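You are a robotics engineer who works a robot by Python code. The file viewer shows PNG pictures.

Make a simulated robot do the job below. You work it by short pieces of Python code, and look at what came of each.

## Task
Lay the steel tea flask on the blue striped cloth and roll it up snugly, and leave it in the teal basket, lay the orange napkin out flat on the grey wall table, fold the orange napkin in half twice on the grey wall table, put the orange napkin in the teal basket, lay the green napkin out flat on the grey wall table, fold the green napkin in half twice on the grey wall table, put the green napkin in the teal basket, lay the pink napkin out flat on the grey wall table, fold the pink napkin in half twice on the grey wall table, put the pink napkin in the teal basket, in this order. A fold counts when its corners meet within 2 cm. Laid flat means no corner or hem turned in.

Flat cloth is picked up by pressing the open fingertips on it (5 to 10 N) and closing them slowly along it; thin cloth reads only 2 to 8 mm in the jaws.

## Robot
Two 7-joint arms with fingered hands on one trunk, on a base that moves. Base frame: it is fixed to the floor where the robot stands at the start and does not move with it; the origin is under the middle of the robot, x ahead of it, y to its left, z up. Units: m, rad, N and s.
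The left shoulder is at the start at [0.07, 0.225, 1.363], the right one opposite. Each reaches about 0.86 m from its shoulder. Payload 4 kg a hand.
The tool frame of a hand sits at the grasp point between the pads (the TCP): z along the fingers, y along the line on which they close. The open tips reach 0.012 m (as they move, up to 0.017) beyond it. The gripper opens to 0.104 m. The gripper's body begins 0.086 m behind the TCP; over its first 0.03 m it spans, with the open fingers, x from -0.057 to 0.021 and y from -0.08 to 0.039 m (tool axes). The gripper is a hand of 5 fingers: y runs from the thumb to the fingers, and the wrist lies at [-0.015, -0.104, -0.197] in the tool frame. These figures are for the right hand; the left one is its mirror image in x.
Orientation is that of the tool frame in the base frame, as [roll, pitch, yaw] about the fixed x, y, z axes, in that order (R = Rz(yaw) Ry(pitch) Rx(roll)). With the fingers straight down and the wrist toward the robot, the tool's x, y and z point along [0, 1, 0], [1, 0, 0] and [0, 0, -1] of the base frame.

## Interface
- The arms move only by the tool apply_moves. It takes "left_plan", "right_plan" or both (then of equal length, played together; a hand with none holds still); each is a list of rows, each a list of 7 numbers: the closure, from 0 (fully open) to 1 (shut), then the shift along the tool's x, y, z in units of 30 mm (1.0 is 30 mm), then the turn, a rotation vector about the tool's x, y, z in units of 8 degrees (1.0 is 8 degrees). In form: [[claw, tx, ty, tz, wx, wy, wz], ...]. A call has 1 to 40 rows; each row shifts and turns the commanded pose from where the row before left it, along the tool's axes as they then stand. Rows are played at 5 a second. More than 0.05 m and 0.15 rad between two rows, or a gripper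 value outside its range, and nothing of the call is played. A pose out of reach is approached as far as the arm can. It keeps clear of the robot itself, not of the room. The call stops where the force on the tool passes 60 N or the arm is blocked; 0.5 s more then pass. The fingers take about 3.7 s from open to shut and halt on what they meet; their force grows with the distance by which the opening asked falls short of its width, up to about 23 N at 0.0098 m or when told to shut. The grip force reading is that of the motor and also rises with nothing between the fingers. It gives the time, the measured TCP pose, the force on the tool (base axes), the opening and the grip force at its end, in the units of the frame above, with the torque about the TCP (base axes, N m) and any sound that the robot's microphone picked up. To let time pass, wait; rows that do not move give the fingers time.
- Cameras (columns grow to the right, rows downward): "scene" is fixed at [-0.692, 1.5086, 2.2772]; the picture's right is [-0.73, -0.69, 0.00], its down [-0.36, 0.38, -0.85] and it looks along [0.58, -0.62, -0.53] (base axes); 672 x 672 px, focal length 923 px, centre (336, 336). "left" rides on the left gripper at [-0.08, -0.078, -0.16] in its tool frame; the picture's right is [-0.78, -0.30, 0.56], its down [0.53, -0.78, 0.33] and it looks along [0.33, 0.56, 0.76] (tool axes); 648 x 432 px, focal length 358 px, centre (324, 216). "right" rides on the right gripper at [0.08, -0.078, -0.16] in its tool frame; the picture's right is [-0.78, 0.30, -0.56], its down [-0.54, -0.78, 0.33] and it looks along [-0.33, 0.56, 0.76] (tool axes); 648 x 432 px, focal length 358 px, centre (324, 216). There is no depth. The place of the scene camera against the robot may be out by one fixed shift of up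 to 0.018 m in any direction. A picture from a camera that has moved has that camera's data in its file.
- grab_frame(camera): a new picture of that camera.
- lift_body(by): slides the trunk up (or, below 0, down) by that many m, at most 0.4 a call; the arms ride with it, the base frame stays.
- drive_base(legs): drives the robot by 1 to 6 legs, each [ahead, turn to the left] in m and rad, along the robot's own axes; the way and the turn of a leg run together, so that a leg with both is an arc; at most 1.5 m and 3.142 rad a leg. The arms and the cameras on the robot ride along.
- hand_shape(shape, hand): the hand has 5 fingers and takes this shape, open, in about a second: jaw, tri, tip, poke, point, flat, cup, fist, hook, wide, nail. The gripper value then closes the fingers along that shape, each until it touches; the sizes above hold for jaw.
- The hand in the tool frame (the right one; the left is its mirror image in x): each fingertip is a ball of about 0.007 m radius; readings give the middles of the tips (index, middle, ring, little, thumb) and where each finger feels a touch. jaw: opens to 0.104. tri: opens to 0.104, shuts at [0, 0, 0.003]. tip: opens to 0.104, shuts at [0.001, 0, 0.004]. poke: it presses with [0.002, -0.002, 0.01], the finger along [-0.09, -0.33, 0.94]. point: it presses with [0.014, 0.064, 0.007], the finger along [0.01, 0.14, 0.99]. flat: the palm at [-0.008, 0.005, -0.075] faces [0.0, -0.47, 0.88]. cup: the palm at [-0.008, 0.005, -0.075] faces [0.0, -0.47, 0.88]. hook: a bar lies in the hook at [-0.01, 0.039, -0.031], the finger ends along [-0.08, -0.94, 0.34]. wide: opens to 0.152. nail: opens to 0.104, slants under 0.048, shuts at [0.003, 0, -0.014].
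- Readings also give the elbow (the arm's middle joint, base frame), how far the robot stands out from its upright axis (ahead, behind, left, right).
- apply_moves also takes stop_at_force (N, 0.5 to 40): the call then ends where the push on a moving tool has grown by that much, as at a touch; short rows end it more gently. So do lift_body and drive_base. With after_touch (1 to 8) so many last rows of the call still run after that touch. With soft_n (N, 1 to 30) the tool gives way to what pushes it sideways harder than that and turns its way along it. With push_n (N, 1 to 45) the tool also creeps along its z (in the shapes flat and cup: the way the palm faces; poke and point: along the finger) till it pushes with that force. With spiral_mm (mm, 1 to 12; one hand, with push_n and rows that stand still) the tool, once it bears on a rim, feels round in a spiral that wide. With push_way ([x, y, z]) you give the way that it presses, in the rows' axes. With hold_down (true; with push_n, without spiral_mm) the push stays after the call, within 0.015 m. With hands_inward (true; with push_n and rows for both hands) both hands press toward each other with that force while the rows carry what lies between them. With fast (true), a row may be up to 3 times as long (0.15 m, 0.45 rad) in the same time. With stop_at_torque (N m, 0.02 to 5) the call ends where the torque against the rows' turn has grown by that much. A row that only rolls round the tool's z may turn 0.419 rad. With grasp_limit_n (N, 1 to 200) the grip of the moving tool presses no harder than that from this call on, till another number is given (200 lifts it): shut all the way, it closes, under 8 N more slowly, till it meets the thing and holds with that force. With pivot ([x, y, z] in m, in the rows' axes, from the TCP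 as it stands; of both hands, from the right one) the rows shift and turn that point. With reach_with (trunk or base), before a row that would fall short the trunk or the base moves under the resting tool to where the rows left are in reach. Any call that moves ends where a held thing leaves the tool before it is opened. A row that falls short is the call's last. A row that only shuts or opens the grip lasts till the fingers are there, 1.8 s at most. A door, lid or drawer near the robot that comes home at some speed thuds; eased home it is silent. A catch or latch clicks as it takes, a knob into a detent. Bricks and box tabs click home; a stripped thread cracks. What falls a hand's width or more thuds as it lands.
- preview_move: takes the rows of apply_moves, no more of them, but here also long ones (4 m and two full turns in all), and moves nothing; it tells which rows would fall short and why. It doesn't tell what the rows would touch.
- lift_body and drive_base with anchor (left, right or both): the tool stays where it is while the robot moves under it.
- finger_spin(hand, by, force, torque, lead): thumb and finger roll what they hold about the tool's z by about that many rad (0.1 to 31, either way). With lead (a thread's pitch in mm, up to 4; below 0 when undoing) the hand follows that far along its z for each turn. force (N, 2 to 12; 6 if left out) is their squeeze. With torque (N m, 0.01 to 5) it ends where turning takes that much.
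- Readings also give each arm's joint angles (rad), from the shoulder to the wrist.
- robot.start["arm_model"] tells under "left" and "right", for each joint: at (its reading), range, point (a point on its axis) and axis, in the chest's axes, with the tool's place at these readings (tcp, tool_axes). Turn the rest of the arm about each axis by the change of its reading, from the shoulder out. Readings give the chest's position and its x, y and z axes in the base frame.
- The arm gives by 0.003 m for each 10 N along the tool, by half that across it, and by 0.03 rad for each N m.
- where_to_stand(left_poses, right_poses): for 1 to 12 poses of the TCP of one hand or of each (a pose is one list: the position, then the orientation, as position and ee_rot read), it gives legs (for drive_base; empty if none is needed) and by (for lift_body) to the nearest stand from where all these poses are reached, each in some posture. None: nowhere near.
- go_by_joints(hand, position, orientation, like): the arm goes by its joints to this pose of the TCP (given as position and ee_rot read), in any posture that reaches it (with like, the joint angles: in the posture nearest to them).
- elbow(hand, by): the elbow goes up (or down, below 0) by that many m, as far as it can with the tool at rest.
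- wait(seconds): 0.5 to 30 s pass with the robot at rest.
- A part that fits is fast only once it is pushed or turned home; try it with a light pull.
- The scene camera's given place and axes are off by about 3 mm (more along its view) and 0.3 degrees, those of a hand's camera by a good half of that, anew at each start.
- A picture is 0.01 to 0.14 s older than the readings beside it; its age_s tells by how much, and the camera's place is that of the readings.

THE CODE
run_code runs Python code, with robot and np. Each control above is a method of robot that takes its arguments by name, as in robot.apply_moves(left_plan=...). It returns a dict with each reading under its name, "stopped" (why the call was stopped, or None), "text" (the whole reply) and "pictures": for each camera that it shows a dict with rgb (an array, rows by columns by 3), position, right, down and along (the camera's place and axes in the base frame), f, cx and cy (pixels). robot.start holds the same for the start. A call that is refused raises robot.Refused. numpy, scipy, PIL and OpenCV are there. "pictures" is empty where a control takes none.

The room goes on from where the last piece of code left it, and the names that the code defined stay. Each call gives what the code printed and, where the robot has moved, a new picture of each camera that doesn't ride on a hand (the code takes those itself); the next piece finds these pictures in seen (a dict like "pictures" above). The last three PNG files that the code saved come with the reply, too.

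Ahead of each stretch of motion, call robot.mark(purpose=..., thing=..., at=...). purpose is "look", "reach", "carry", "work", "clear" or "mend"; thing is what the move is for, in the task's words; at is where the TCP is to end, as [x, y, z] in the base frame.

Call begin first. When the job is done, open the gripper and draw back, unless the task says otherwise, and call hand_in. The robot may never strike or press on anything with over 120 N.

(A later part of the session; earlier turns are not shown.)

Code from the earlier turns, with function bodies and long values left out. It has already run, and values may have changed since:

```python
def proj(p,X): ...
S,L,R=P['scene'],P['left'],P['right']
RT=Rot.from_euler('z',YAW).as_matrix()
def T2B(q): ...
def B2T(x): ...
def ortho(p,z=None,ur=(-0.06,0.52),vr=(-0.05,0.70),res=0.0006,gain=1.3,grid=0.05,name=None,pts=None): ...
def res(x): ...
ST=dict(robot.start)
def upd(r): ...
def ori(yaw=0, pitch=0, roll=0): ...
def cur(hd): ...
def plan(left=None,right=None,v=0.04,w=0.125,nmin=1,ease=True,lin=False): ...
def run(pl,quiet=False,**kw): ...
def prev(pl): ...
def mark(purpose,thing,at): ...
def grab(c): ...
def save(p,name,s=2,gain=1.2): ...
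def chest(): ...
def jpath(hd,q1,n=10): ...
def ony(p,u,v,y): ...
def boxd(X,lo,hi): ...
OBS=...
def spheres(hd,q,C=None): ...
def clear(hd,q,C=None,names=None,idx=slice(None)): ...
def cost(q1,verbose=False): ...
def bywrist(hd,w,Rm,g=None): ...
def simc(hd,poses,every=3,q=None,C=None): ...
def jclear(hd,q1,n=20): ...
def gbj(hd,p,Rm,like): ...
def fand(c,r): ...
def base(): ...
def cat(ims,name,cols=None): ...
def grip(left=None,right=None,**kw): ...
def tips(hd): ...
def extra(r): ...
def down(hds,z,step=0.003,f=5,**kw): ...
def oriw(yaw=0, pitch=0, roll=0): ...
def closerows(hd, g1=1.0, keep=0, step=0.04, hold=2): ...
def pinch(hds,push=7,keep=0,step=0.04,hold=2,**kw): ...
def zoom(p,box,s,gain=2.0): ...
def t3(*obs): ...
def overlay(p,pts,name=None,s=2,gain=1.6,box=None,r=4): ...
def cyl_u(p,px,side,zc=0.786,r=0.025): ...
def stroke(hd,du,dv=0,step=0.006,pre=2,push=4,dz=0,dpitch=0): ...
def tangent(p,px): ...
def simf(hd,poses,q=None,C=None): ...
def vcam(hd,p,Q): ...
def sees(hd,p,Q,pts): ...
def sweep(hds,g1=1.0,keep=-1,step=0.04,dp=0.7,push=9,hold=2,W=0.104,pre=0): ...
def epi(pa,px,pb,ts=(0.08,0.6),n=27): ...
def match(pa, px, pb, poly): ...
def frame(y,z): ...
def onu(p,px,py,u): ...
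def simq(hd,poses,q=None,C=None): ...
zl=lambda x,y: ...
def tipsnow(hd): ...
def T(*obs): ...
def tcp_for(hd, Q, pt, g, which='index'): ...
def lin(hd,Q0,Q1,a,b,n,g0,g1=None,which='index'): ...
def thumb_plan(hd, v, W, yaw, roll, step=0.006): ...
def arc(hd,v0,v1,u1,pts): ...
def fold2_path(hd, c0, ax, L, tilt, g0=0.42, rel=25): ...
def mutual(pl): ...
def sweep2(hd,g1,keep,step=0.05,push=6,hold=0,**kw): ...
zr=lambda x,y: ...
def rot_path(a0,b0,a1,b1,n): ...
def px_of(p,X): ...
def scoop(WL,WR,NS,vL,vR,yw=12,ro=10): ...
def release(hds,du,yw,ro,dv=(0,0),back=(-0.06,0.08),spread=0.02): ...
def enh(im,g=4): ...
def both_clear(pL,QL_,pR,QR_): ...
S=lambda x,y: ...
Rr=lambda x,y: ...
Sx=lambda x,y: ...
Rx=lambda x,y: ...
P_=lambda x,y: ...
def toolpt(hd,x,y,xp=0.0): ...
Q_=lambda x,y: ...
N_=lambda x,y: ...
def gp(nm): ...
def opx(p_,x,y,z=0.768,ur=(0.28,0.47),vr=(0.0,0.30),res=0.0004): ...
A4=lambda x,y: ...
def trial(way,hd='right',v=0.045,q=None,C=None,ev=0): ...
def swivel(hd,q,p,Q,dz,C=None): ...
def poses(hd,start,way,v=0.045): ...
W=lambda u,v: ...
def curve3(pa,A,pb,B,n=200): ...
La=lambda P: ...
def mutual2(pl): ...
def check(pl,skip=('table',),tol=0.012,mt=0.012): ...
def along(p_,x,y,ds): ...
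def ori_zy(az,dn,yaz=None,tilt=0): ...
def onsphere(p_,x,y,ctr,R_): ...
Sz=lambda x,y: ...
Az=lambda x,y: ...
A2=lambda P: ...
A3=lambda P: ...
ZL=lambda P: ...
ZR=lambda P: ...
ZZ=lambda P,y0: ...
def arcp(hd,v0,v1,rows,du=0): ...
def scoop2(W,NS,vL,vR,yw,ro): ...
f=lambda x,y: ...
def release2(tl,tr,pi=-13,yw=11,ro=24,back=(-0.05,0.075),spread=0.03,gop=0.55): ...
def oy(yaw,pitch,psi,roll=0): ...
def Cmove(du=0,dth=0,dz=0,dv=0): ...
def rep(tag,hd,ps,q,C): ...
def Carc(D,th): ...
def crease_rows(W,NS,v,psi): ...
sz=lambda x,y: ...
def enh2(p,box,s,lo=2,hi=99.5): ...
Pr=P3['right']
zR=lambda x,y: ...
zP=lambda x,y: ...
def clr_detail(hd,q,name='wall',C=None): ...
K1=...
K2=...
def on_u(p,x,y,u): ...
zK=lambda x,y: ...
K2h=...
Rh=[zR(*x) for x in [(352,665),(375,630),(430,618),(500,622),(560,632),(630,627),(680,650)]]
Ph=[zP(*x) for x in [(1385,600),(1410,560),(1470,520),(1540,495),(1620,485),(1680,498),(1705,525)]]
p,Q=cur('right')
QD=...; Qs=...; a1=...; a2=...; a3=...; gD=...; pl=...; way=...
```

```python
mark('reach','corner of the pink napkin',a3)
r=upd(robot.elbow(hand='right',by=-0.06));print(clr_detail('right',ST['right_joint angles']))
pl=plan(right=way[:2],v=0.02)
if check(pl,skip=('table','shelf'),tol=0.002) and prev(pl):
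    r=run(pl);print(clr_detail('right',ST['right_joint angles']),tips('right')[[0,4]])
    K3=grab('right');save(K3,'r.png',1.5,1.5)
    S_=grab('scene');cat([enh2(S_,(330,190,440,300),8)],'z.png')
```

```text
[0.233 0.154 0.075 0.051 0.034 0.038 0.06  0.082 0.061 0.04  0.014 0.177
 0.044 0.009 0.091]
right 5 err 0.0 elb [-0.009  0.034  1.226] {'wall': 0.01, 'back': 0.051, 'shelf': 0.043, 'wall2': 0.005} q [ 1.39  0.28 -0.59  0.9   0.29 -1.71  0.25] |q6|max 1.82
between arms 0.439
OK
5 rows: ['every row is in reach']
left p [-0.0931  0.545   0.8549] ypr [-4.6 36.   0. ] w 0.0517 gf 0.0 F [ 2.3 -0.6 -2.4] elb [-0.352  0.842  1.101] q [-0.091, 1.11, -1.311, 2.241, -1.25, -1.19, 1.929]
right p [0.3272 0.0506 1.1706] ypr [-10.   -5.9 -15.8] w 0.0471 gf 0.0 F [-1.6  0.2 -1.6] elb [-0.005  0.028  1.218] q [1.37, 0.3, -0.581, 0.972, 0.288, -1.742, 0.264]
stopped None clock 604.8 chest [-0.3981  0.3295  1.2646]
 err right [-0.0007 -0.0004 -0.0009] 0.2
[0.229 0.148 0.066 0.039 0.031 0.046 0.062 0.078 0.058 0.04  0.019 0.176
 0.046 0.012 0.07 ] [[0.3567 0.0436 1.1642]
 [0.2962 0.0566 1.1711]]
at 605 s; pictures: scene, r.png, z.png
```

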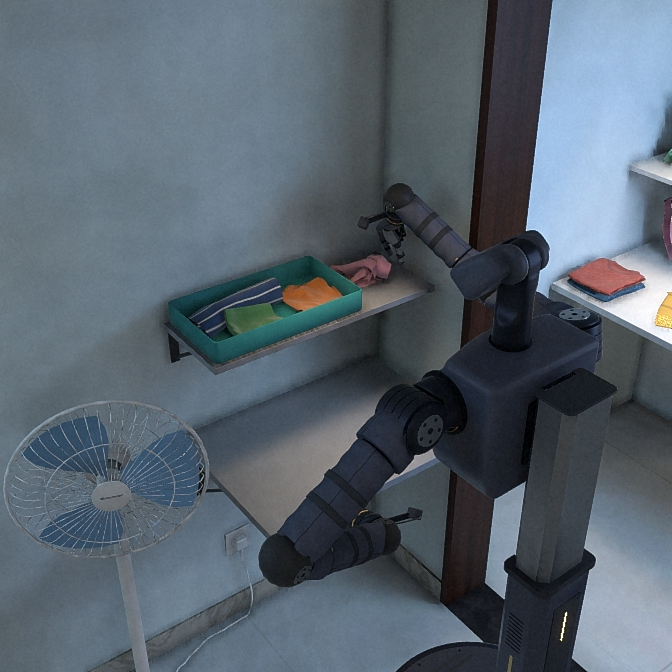

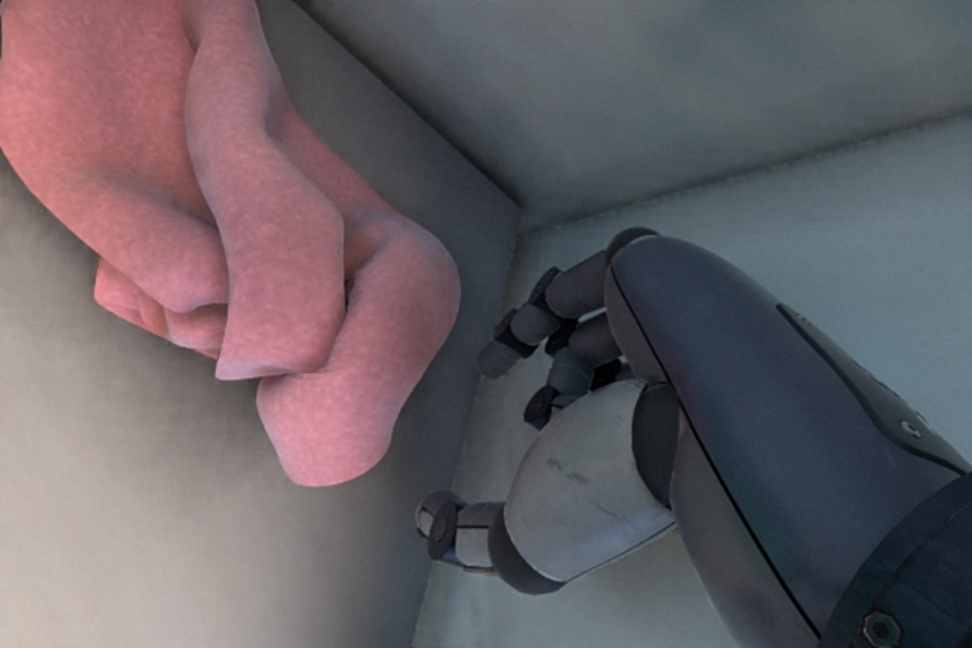

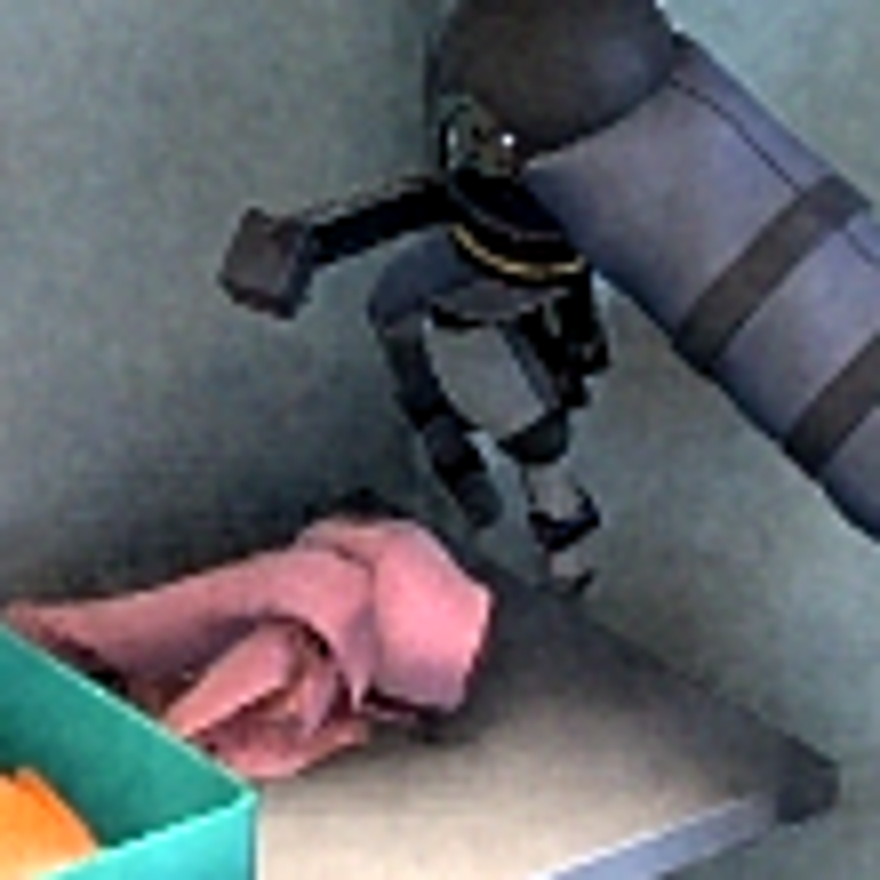

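```python
p,Q=cur('right');t=tips('right')[0]
o=lin('right',Q,QD,t,(0.3565,0.044,1.135),5,gD)+lin('right',QD,QD,(0.3565,0.044,1.135),(0.3555,0.052,1.124),3,gD)+lin('right',QD,QD,(0.3555,0.052,1.124),(0.3555,0.052,1.1155),4,gD)
mark('reach','corner of the pink napkin',o[-1][0])
r=run({'right':o},stop_at_force=6);print(tips('right')[[0,4]],ST.get('right_touch'))
K4=grab('right');save(K4,'r.png',1.5,1.5)
```

```text
left p [-0.0935  0.5453  0.855 ] ypr [-4.6 36.1  0. ] w 0.0517 gf 0.2 F [ 1.6 -1.  -0.8] elb [-0.352  0.842  1.101] q [-0.091, 1.11, -1.311, 2.241, -1.251, -1.19, 1.929]
right p [0.3262 0.059  1.1252] ypr [-10.1  -5.7 -16.2] w 0.0471 gf 0.2 F [0.8 0.5 3. ] elb [-0.011  0.027  1.187] q [1.272, 0.302, -0.588, 1.026, 0.265, -1.702, 0.311]
stopped None clock 607.7 chest [-0.3988  0.3298  1.2647]
 err right [-0.0002 -0.      0.0032] 0.4
[[0.3549 0.0514 1.1182]
 [0.2952 0.065  1.1255]] [[0.001, 0.0327, 0.012], None, None, None, None]
at 608 s; pictures: scene, r.png
```

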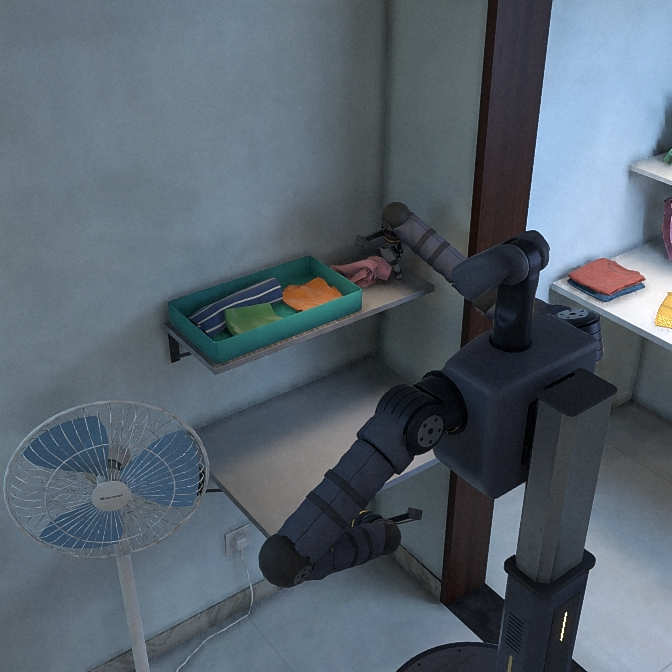

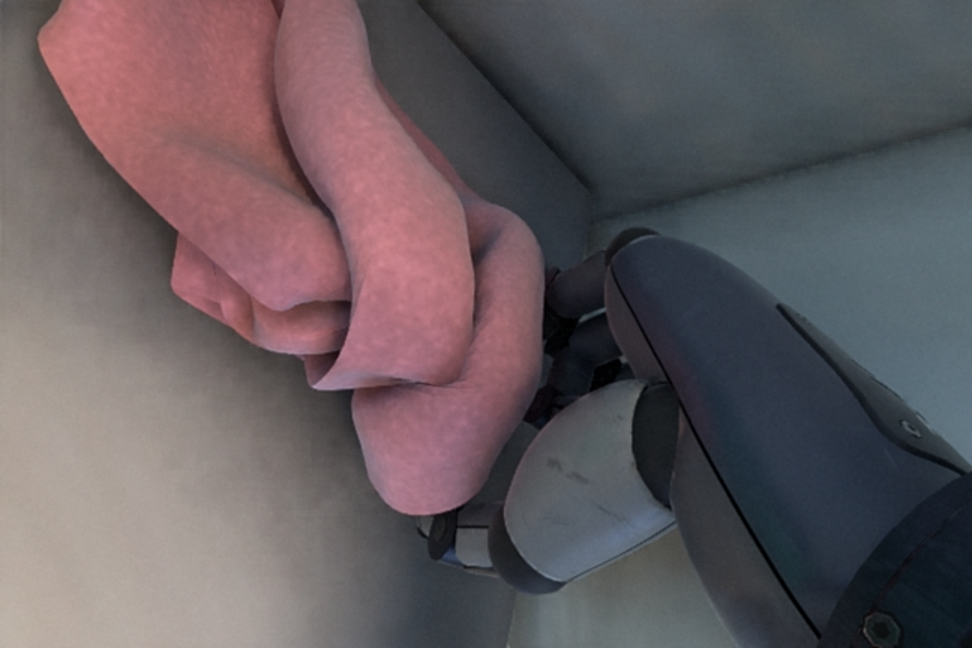

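```python
mark('work','corner of the pink napkin, draw to the shelf edge',cur('right')[0]+[-0.13,0.03,0])
r=stroke('right',-0.08,dv=0.002,step=0.007,pre=2,push=5);print(tips('right')[[0,4]],clr_detail('right',ST['right_joint angles'])[:8])
K5=grab('right');save(K5,'r.png',1.5,1.5)
S_=grab('scene');cat([enh2(S_,(330,210,440,320),8)],'z.png')
```

```text
left p [-0.0931  0.5452  0.8549] ypr [-4.6 36.   0. ] w 0.0517 gf 0.0 F [ 2.4  0.2 -0.5] elb [-0.352  0.843  1.101] q [-0.091, 1.11, -1.311, 2.241, -1.25, -1.19, 1.929]
right p [0.2474 0.0614 1.1256] ypr [-10.1  -5.7 -16.2] w 0.0477 gf 0.1 F [ 0.5 -0.   1.7] elb [-0.039 -0.011  1.141] q [1.098, 0.419, -0.532, 1.485, 0.298, -1.951, 0.387]
stopped None clock 610.9 chest [-0.3982  0.3296  1.2646]
 err right [0.0011 0.0004 0.0004] 0.0
['left_ft_torque: [0.1, 0.06, -0.12]', 'left_shape: tip', 'left_fingertips: [[0.0005, 0.0327, 0.0039], [0.009, -0.0041, -0.0468], [0.0252, -0.0066, -0.0552], [0.0364, -0.0078, -0.0618], [0.0, -0.0341, 0.0028]]', 'right_ft_torque: [-0.19, -0.24, -0.03]', 'right_shape: tip', 'right_fingertips: [[0.0006, 0.0313, 0.0044], [-0.0078, -0.0045, -0.047], [-0.0249, -0.0064, -0.0552], [-0.0376, -0.0075, -0.0623], [0.0003, -0.0315, 0.0027]]', 'right_touch: [[0.0031, 0.0333, 0.0117], -, -, -, -]']
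[[0.2773 0.0544 1.1182]
 [0.2163 0.0673 1.1259]] [0.241 0.165 0.091 0.061 0.038 0.04  0.064 0.09 ]
at 611 s; pictures: scene, r.png, z.png
```

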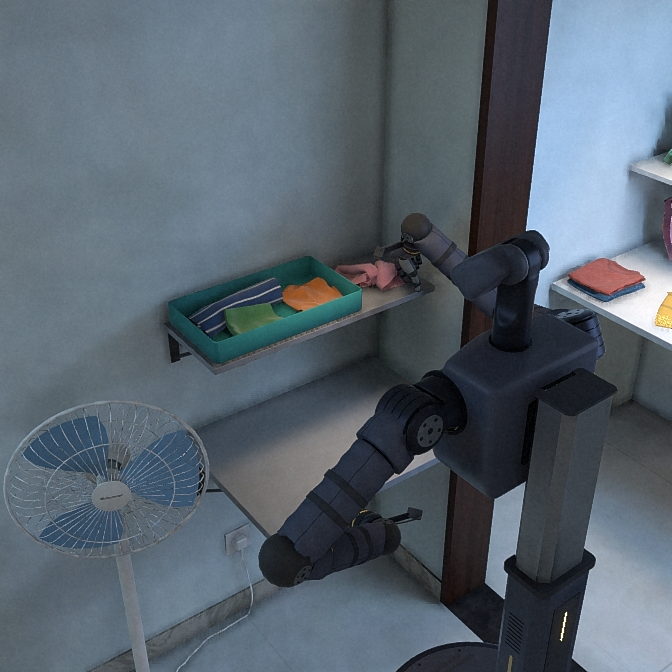

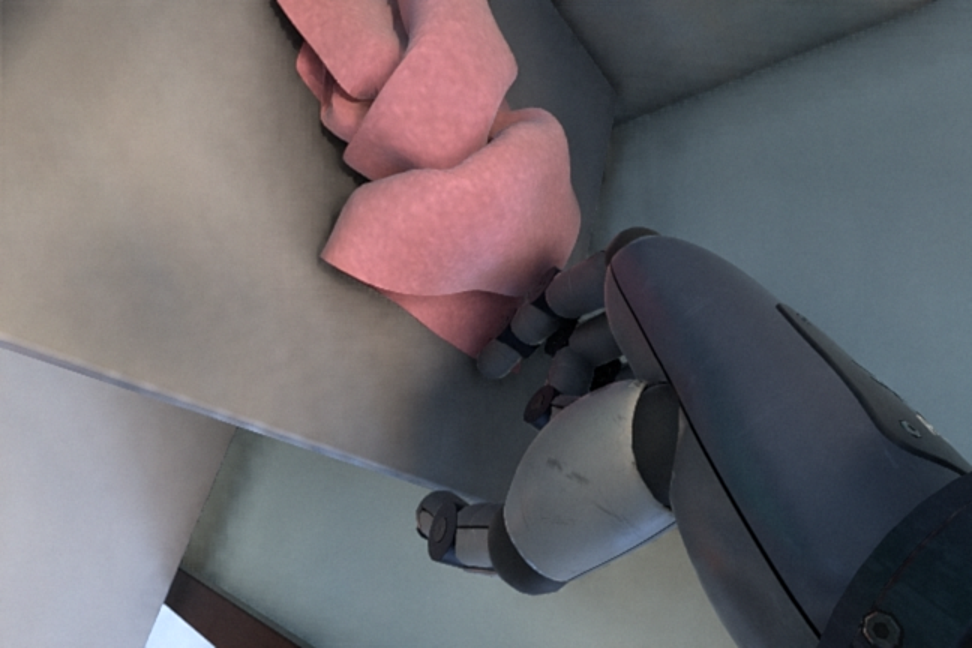

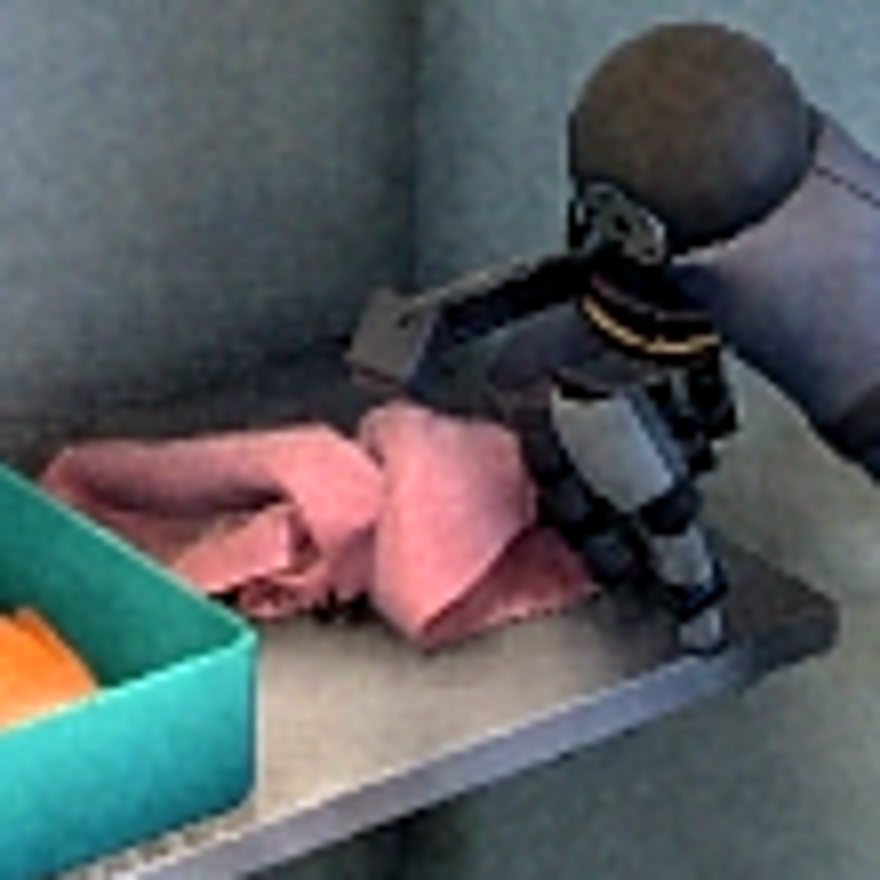

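```python
t=tips('right')[0]
a=ortho(K5,z=1.1108,ur=(0.21,0.38),vr=(0.0,0.16),res=0.0002,gain=2.6,grid=0.02,pts=[t])
cat([a,enh2(K5,(230,150,390,290),6)],'z.png')
print(proj(K5,T2B(np.array([t[0],t[1],1.1108]))),proj(K5,T2B(t)))
```

```text
[319.9008 236.9022] [328.8343 236.2513]
at 611 s; pictures: z.png
```

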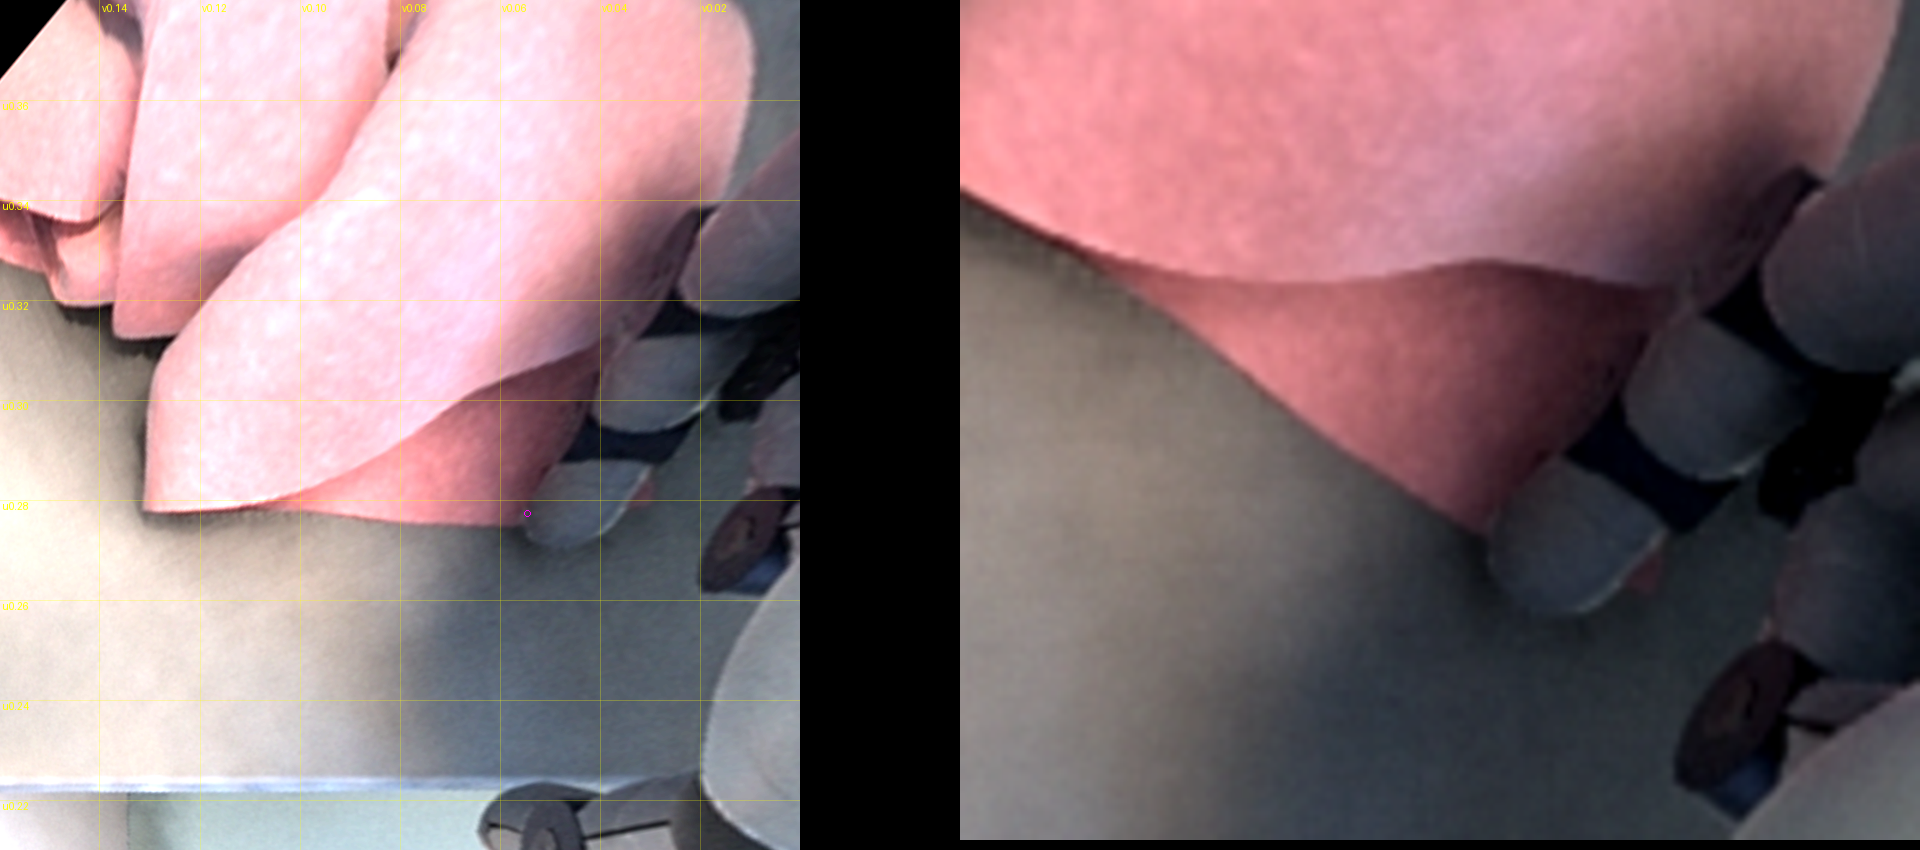

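```python
p,Q=cur('right');t=tips('right')[0]
P1=(t[0]+0.001,t[1],1.126);P2=(0.3025,0.055,1.126);P3_=(0.303,0.055,1.1155)
o=lin('right',Q,QD,t,P1,2,gD)+lin('right',QD,QD,P1,P2,4,gD)+lin('right',QD,QD,P2,P3_,4,gD)
mark('mend','corner of the pink napkin',o[-1][0])
r=run({'right':o},stop_at_force=7);print(tips('right')[[0,4]],ST.get('right_touch'))
K6=grab('right');t=tips('right')[0]
a=ortho(K6,z=1.1108,ur=(0.21,0.38),vr=(0.0,0.16),res=0.0002,gain=2.6,grid=0.02,pts=[t])
cat([a,enh2(K6,(220,170,380,310),6)],'z.png')
```

```text
left p [-0.0931  0.5451  0.8548] ypr [-4.6 36.   0. ] w 0.0517 gf 0.0 F [ 2.  -0.  -1.7] elb [-0.352  0.842  1.101] q [-0.091, 1.11, -1.311, 2.241, -1.25, -1.19, 1.929]
right p [0.2738 0.0615 1.1255] ypr [-10.1  -5.7 -16.2] w 0.0479 gf 0.2 F [-0.1 -1.5  4.4] elb [-0.029  0.001  1.153] q [1.148, 0.382, -0.548, 1.351, 0.281, -1.878, 0.361]
stopped stopped in row 10 (right hand): the force on the tool changed by as much as was asked; the commanded pose now lies on the row's line, as far along as the tool got clock 613.8 chest [-0.3982  0.3297  1.2645]
 err right [-0.0001 -0.0005  0.0035] 0.3
[[0.3025 0.0537 1.1196]
 [0.2428 0.0675 1.1258]] [[0.0031, 0.0325, 0.0118], None, None, None, None]
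at 614 s; pictures: scene, z.png
```

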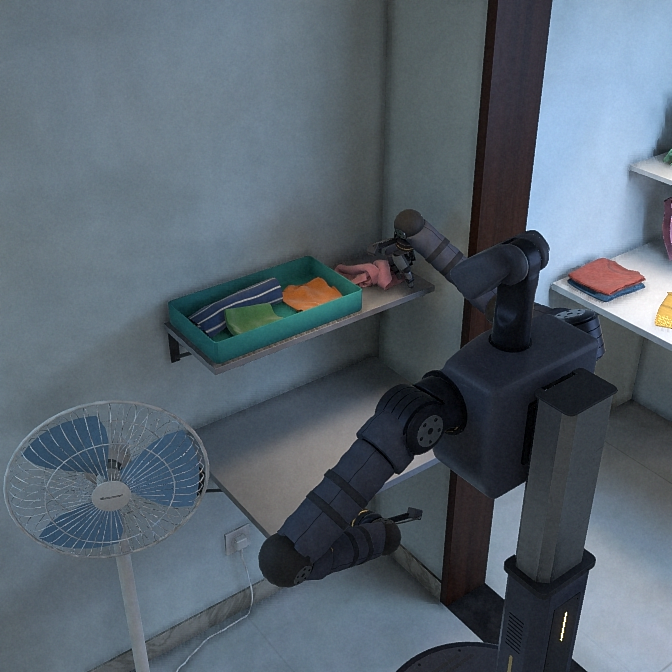

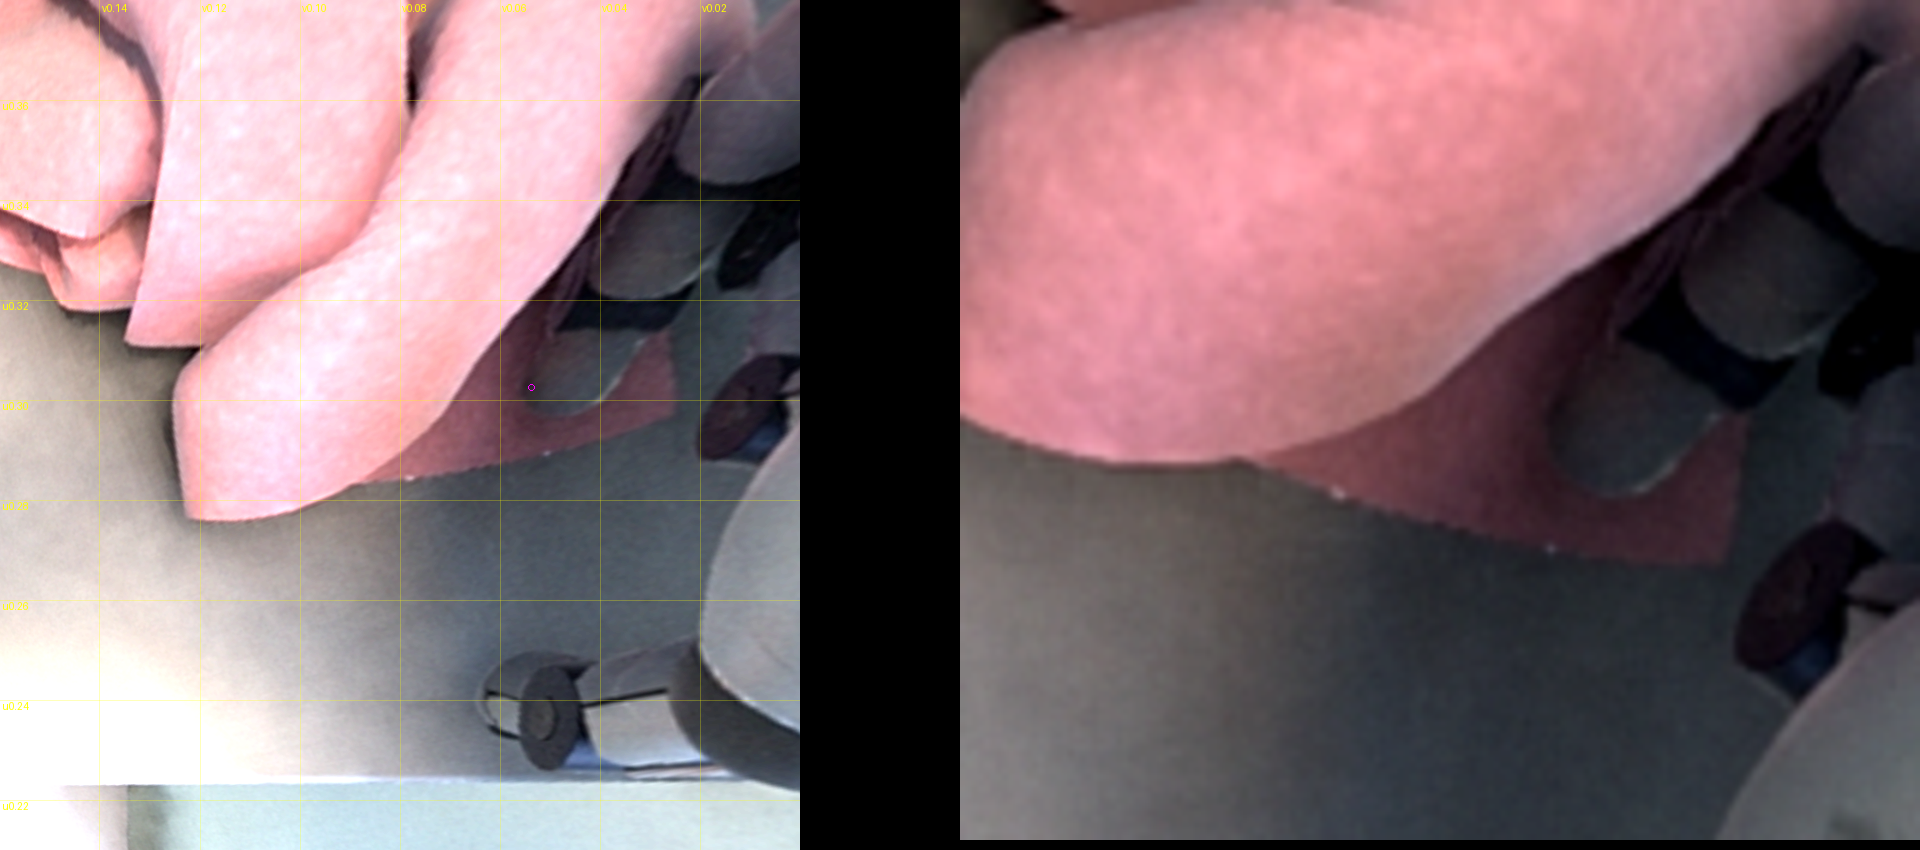

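```python
p,Q=cur('right');t=tips('right')[0]
P1=(t[0],t[1],1.1285);P2=(0.3135,0.054,1.1275);P3_=(0.3145,0.054,1.1155)
o=lin('right',Q,QD,t,P1,2,gD)+lin('right',QD,QD,P1,P2,2,gD)+lin('right',QD,QD,P2,P3_,4,gD)
mark('mend','corner of the pink napkin',o[-1][0])
r=run({'right':o},stop_at_force=7);print(tips('right')[[0,4]],ST.get('right_touch'))
K6=grab('right');t=tips('right')[0]
a=ortho(K6,z=1.1108,ur=(0.21,0.38),vr=(0.0,0.16),res=0.0002,gain=2.6,grid=0.02,pts=[t])
cat([a,enh2(K6,(220,170,380,310),6)],'z.png')
```

```text
left p [-0.0934  0.5454  0.8549] ypr [-4.6 36.1  0. ] w 0.0517 gf 0.2 F [ 2.5  0.1 -1.1] elb [-0.352  0.842  1.101] q [-0.091, 1.11, -1.311, 2.239, -1.251, -1.19, 1.929]
right p [0.2855 0.0613 1.1255] ypr [-10.1  -5.9 -15.7] w 0.0467 gf 0.2 F [0.8 2.5 4.6] elb [-0.025  0.007  1.159] q [1.173, 0.363, -0.548, 1.281, 0.278, -1.841, 0.347]
stopped None clock 616.0 chest [-0.3988  0.3299  1.2647]
 err right [0.     0.0003 0.0035] 0.3
[[0.3141 0.0535 1.1195]
 [0.2544 0.0673 1.126 ]] [[0.0019, 0.033, 0.0119], None, None, None, None]
at 616 s; pictures: scene, z.png
```

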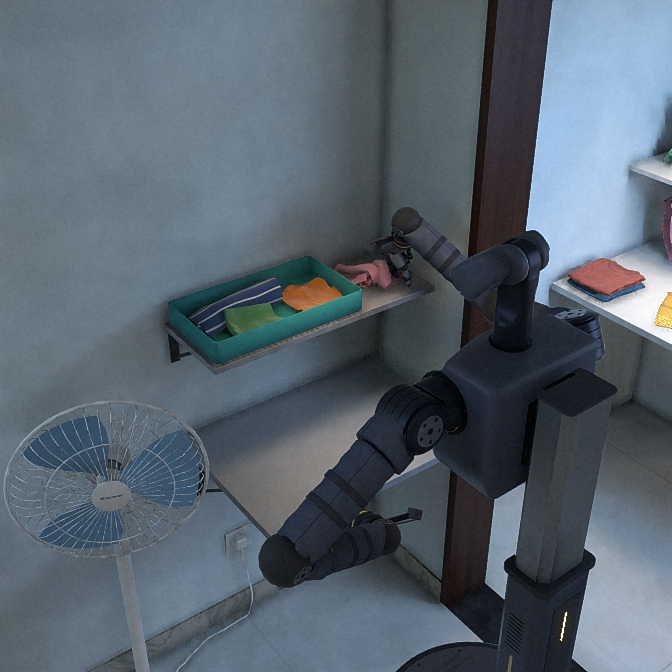

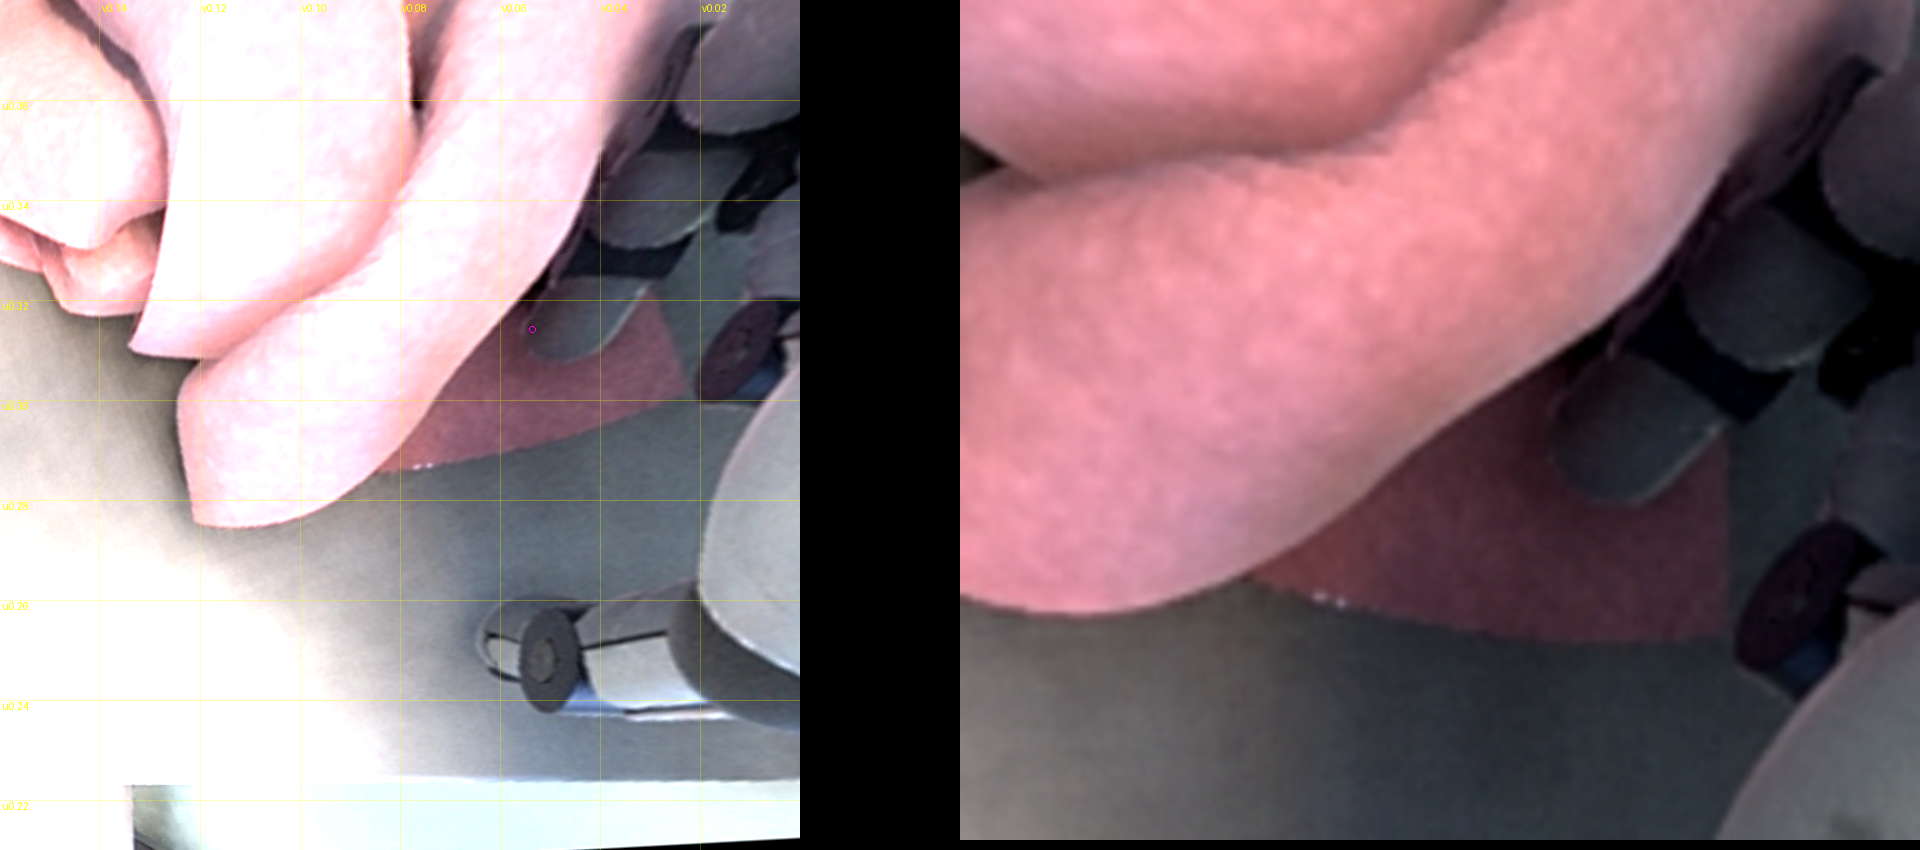

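```python
p,Q=cur('right');t=tips('right')[0];z=t[2]
Q2=ori(-12,6,-13)
o=[(p,Q,gD)]*2+lin('right',Q,QD,t,(0.275,0.057,z),6,gD)+lin('right',QD,Q2,(0.275,0.057,z),(0.2265,0.066,z),8,gD)
pl={'right':o}
if check(pl,skip=('table','shelf'),tol=0.005) and prev(pl):
    mark('work','corner of the pink napkin, draw to the shelf edge',o[-1][0])
    r=run(pl,push_n=6);print(tips('right')[[0,4]],ST.get('right_touch'),clr_detail('right',ST['right_joint angles'])[:8])
    K7=grab('right');t=tips('right')[0];save(K7,'r.png',1.5,1.6)
    a=ortho(K7,z=1.1108,ur=(0.17,0.34),vr=(0.0,0.16),res=0.0002,gain=2.4,grid=0.02,pts=[t])
    S_=grab('scene')
    cat([a,enh2(S_,(330,220,440,330),8)],'z.png')
```

```text
right 16 err 0.0002 elb [-0.084 -0.037  1.096] {'wall': 0.023, 'shelf': -0.003, 'wall2': 0.018} q [ 0.9   0.5  -0.48  1.87  0.25 -1.94  0.51] |q6|max 1.95
between arms 0.428
OK
16 rows: ['every row is in reach']
left p [-0.0932  0.5453  0.8549] ypr [-4.6 36.1  0. ] w 0.0517 gf 0.1 F [ 2.7  0.  -0.3] elb [-0.352  0.843  1.101] q [-0.091, 1.11, -1.311, 2.241, -1.25, -1.19, 1.929]
right p [0.1963 0.0713 1.1189] ypr [-12.    5.9 -13. ] w 0.0481 gf 0.1 F [4.3 1.8 4.6] elb [-0.081 -0.038  1.092] q [0.883, 0.504, -0.468, 1.899, 0.244, -1.955, 0.51]
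stopped None clock 619.8 chest [-0.3984  0.3299  1.2646]
 err right [-0.0003 -0.0012 -0.001 ] 0.1
[[0.2272 0.0645 1.1187]
 [0.1657 0.0768 1.1131]] [[0.0032, 0.0328, 0.0122], None, None, None, None] [0.258 0.193 0.132 0.108 0.083 0.072 0.077 0.098]
at 620 s; pictures: scene, r.png, z.png
```

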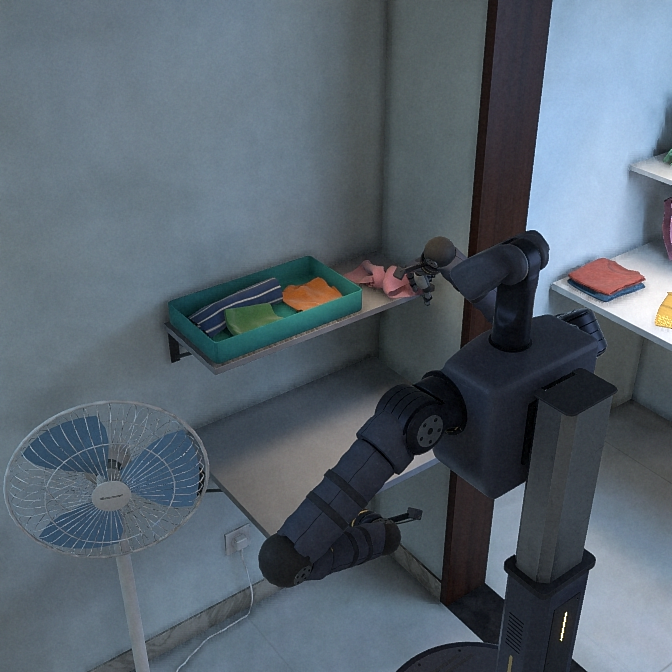

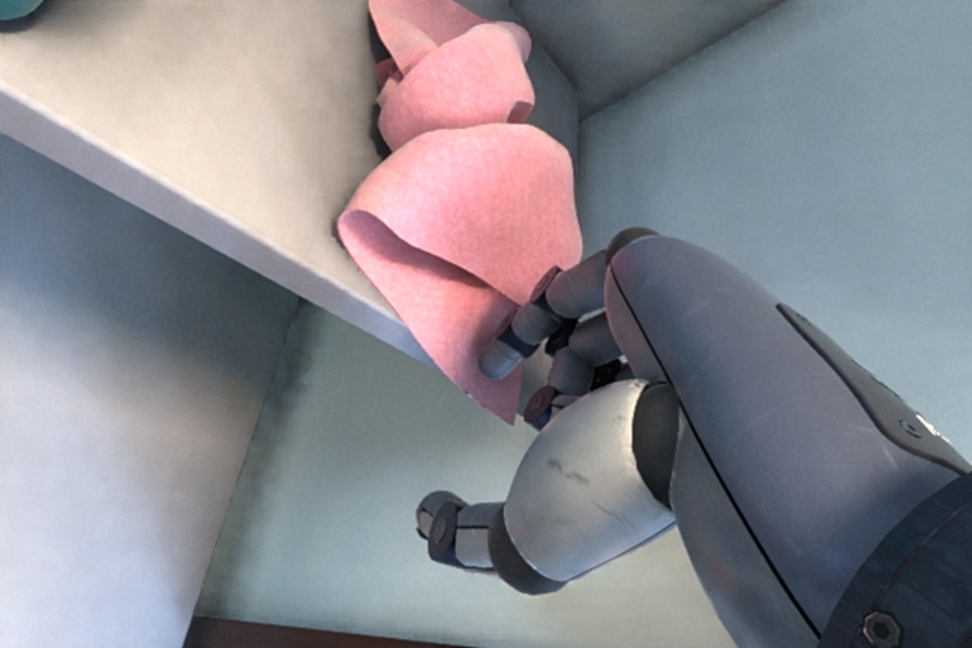

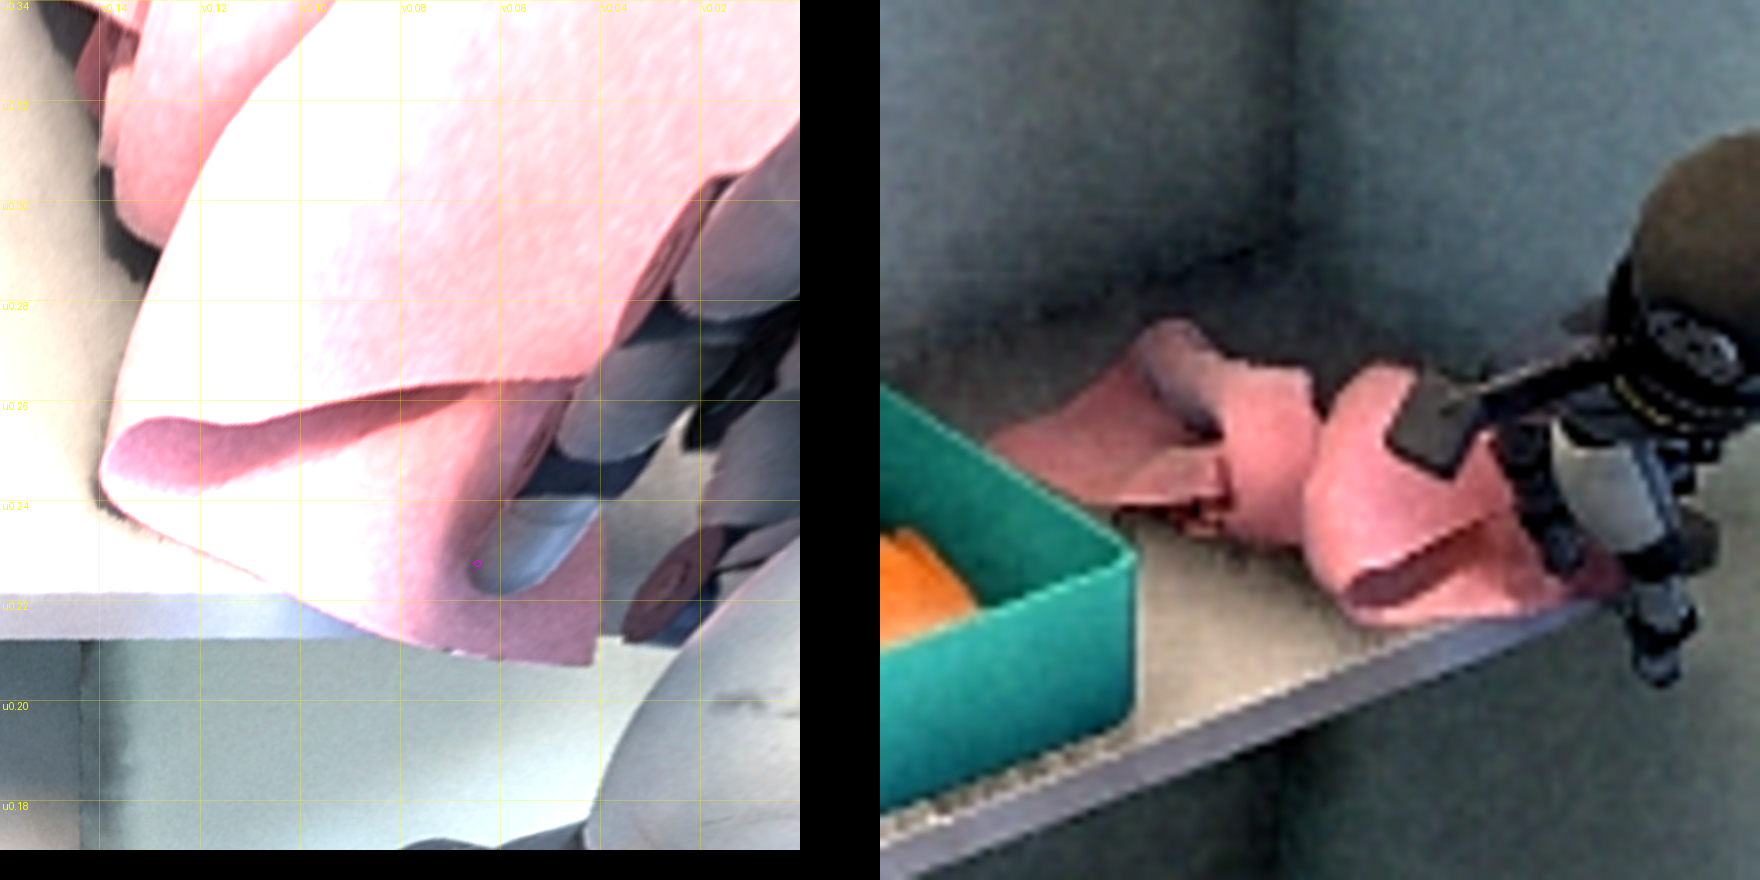

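```python
US,ZS=0.2215,1.1105
p,Q=cur('right');t=tips('right')[0]
o=lin('right',Q,Q,t,(0.2212,0.065,t[2]),2,gD)+lin('right',Q,Q,(0.2212,0.065,t[2]),(0.2212,0.065,t[2]),1,gD)
r=run({'right':o},push_n=4,quiet=True);print(tips('right')[[0,4]])
p,Q=cur('right');t=tips('right')[4];vs=0.060
o=lin('right',Q,Q,t,t+[0,0,0.007],1,gD,gD,'thumb');Q0,a,g0=Q,t+[0,0,0.007],gD
for (u,z,g1,pi),n in zip([(-0.04,-0.028,.5,44),(-0.0125,-0.022,.52,47)],[6,3]):
    Q1=ori(-14,pi,-8);b=np.array([US+u,vs+0.002-0.25*(u+0.0125),ZS+z]);o+=lin('right',Q0,Q1,a,b,n,g0,g1,'thumb');Q0,a,g0=Q1,b,g1
pl={'right':o}
for a in pl['right']:
    y=0.052*(1-a[2])+0.007;print('idx',(a[0]+a[1]@[0,y,0.0036]).round(3),'th',(a[0]+a[1]@[0,-y,0.0036]).round(3))
if check(pl,skip=('table','shelf'),tol=0.005) and prev(pl):
    mark('reach','corner of the pink napkin',o[-1][0])
    r=run(pl);print(tips('right')[[0,4]],clr_detail('right',ST['right_joint angles'])[:8])
    K8=grab('right');save(K8,'r.png',1.5,1.6)
    S_=grab('scene')
    cat([enh2(K8,(240,190,400,350),5.5),enh2(S_,(350,240,460,350),8)],'z.png')
```

```text
[[0.2181 0.0652 1.1139]
 [0.1601 0.0767 1.1097]]
idx [0.22  0.066 1.122] th [0.16  0.077 1.117]
idx [0.223 0.065 1.123] th [0.164 0.075 1.111]
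idx [0.226 0.065 1.125] th [0.167 0.074 1.105]
idx [0.228 0.064 1.126] th [0.171 0.073 1.1  ]
idx [0.229 0.064 1.127] th [0.174 0.071 1.094]
idx [0.23  0.064 1.127] th [0.178 0.07  1.088]
idx [0.229 0.064 1.128] th [0.182 0.069 1.082]
idx [0.237 0.062 1.13 ] th [0.191 0.067 1.085]
idx [0.245 0.06  1.133] th [0.2   0.064 1.086]
idx [0.253 0.058 1.135] th [0.209 0.062 1.088]
right 10 err 0.0002 elb [-0.184 -0.087  1.039] {'wall': 0.03, 'shelf': 0.007, 'wall2': 0.025} q [ 0.49  0.67 -0.5   2.08 -0.3  -1.2   0.85] |q6|max 1.97
between arms 0.4
OK
10 rows: ['every row is in reach']
left p [-0.093   0.545   0.8549] ypr [-4.6 36.   0. ] w 0.0517 gf 0.1 F [ 3.   1.1 -0.4] elb [-0.352  0.843  1.1  ] q [-0.091, 1.11, -1.311, 2.243, -1.25, -1.192, 1.927]
right p [0.2291 0.0608 1.1138] ypr [-14.2  47.1  -7.7] w 0.0486 gf 0.0 F [-1.9  2.4 -0.9] elb [-0.181 -0.088  1.037] q [0.471, 0.674, -0.49, 2.105, -0.309, -1.208, 0.855]
stopped None clock 623.5 chest [-0.398   0.3295  1.264 ]
 err right [ 0.0007 -0.     -0.0003] 0.3
[[0.2529 0.0582 1.133 ]
 [0.2091 0.0625 1.0877]] [0.305 0.268 0.233 0.2   0.16  0.127 0.107 0.106]
at 624 s; pictures: scene, r.png, z.png
```

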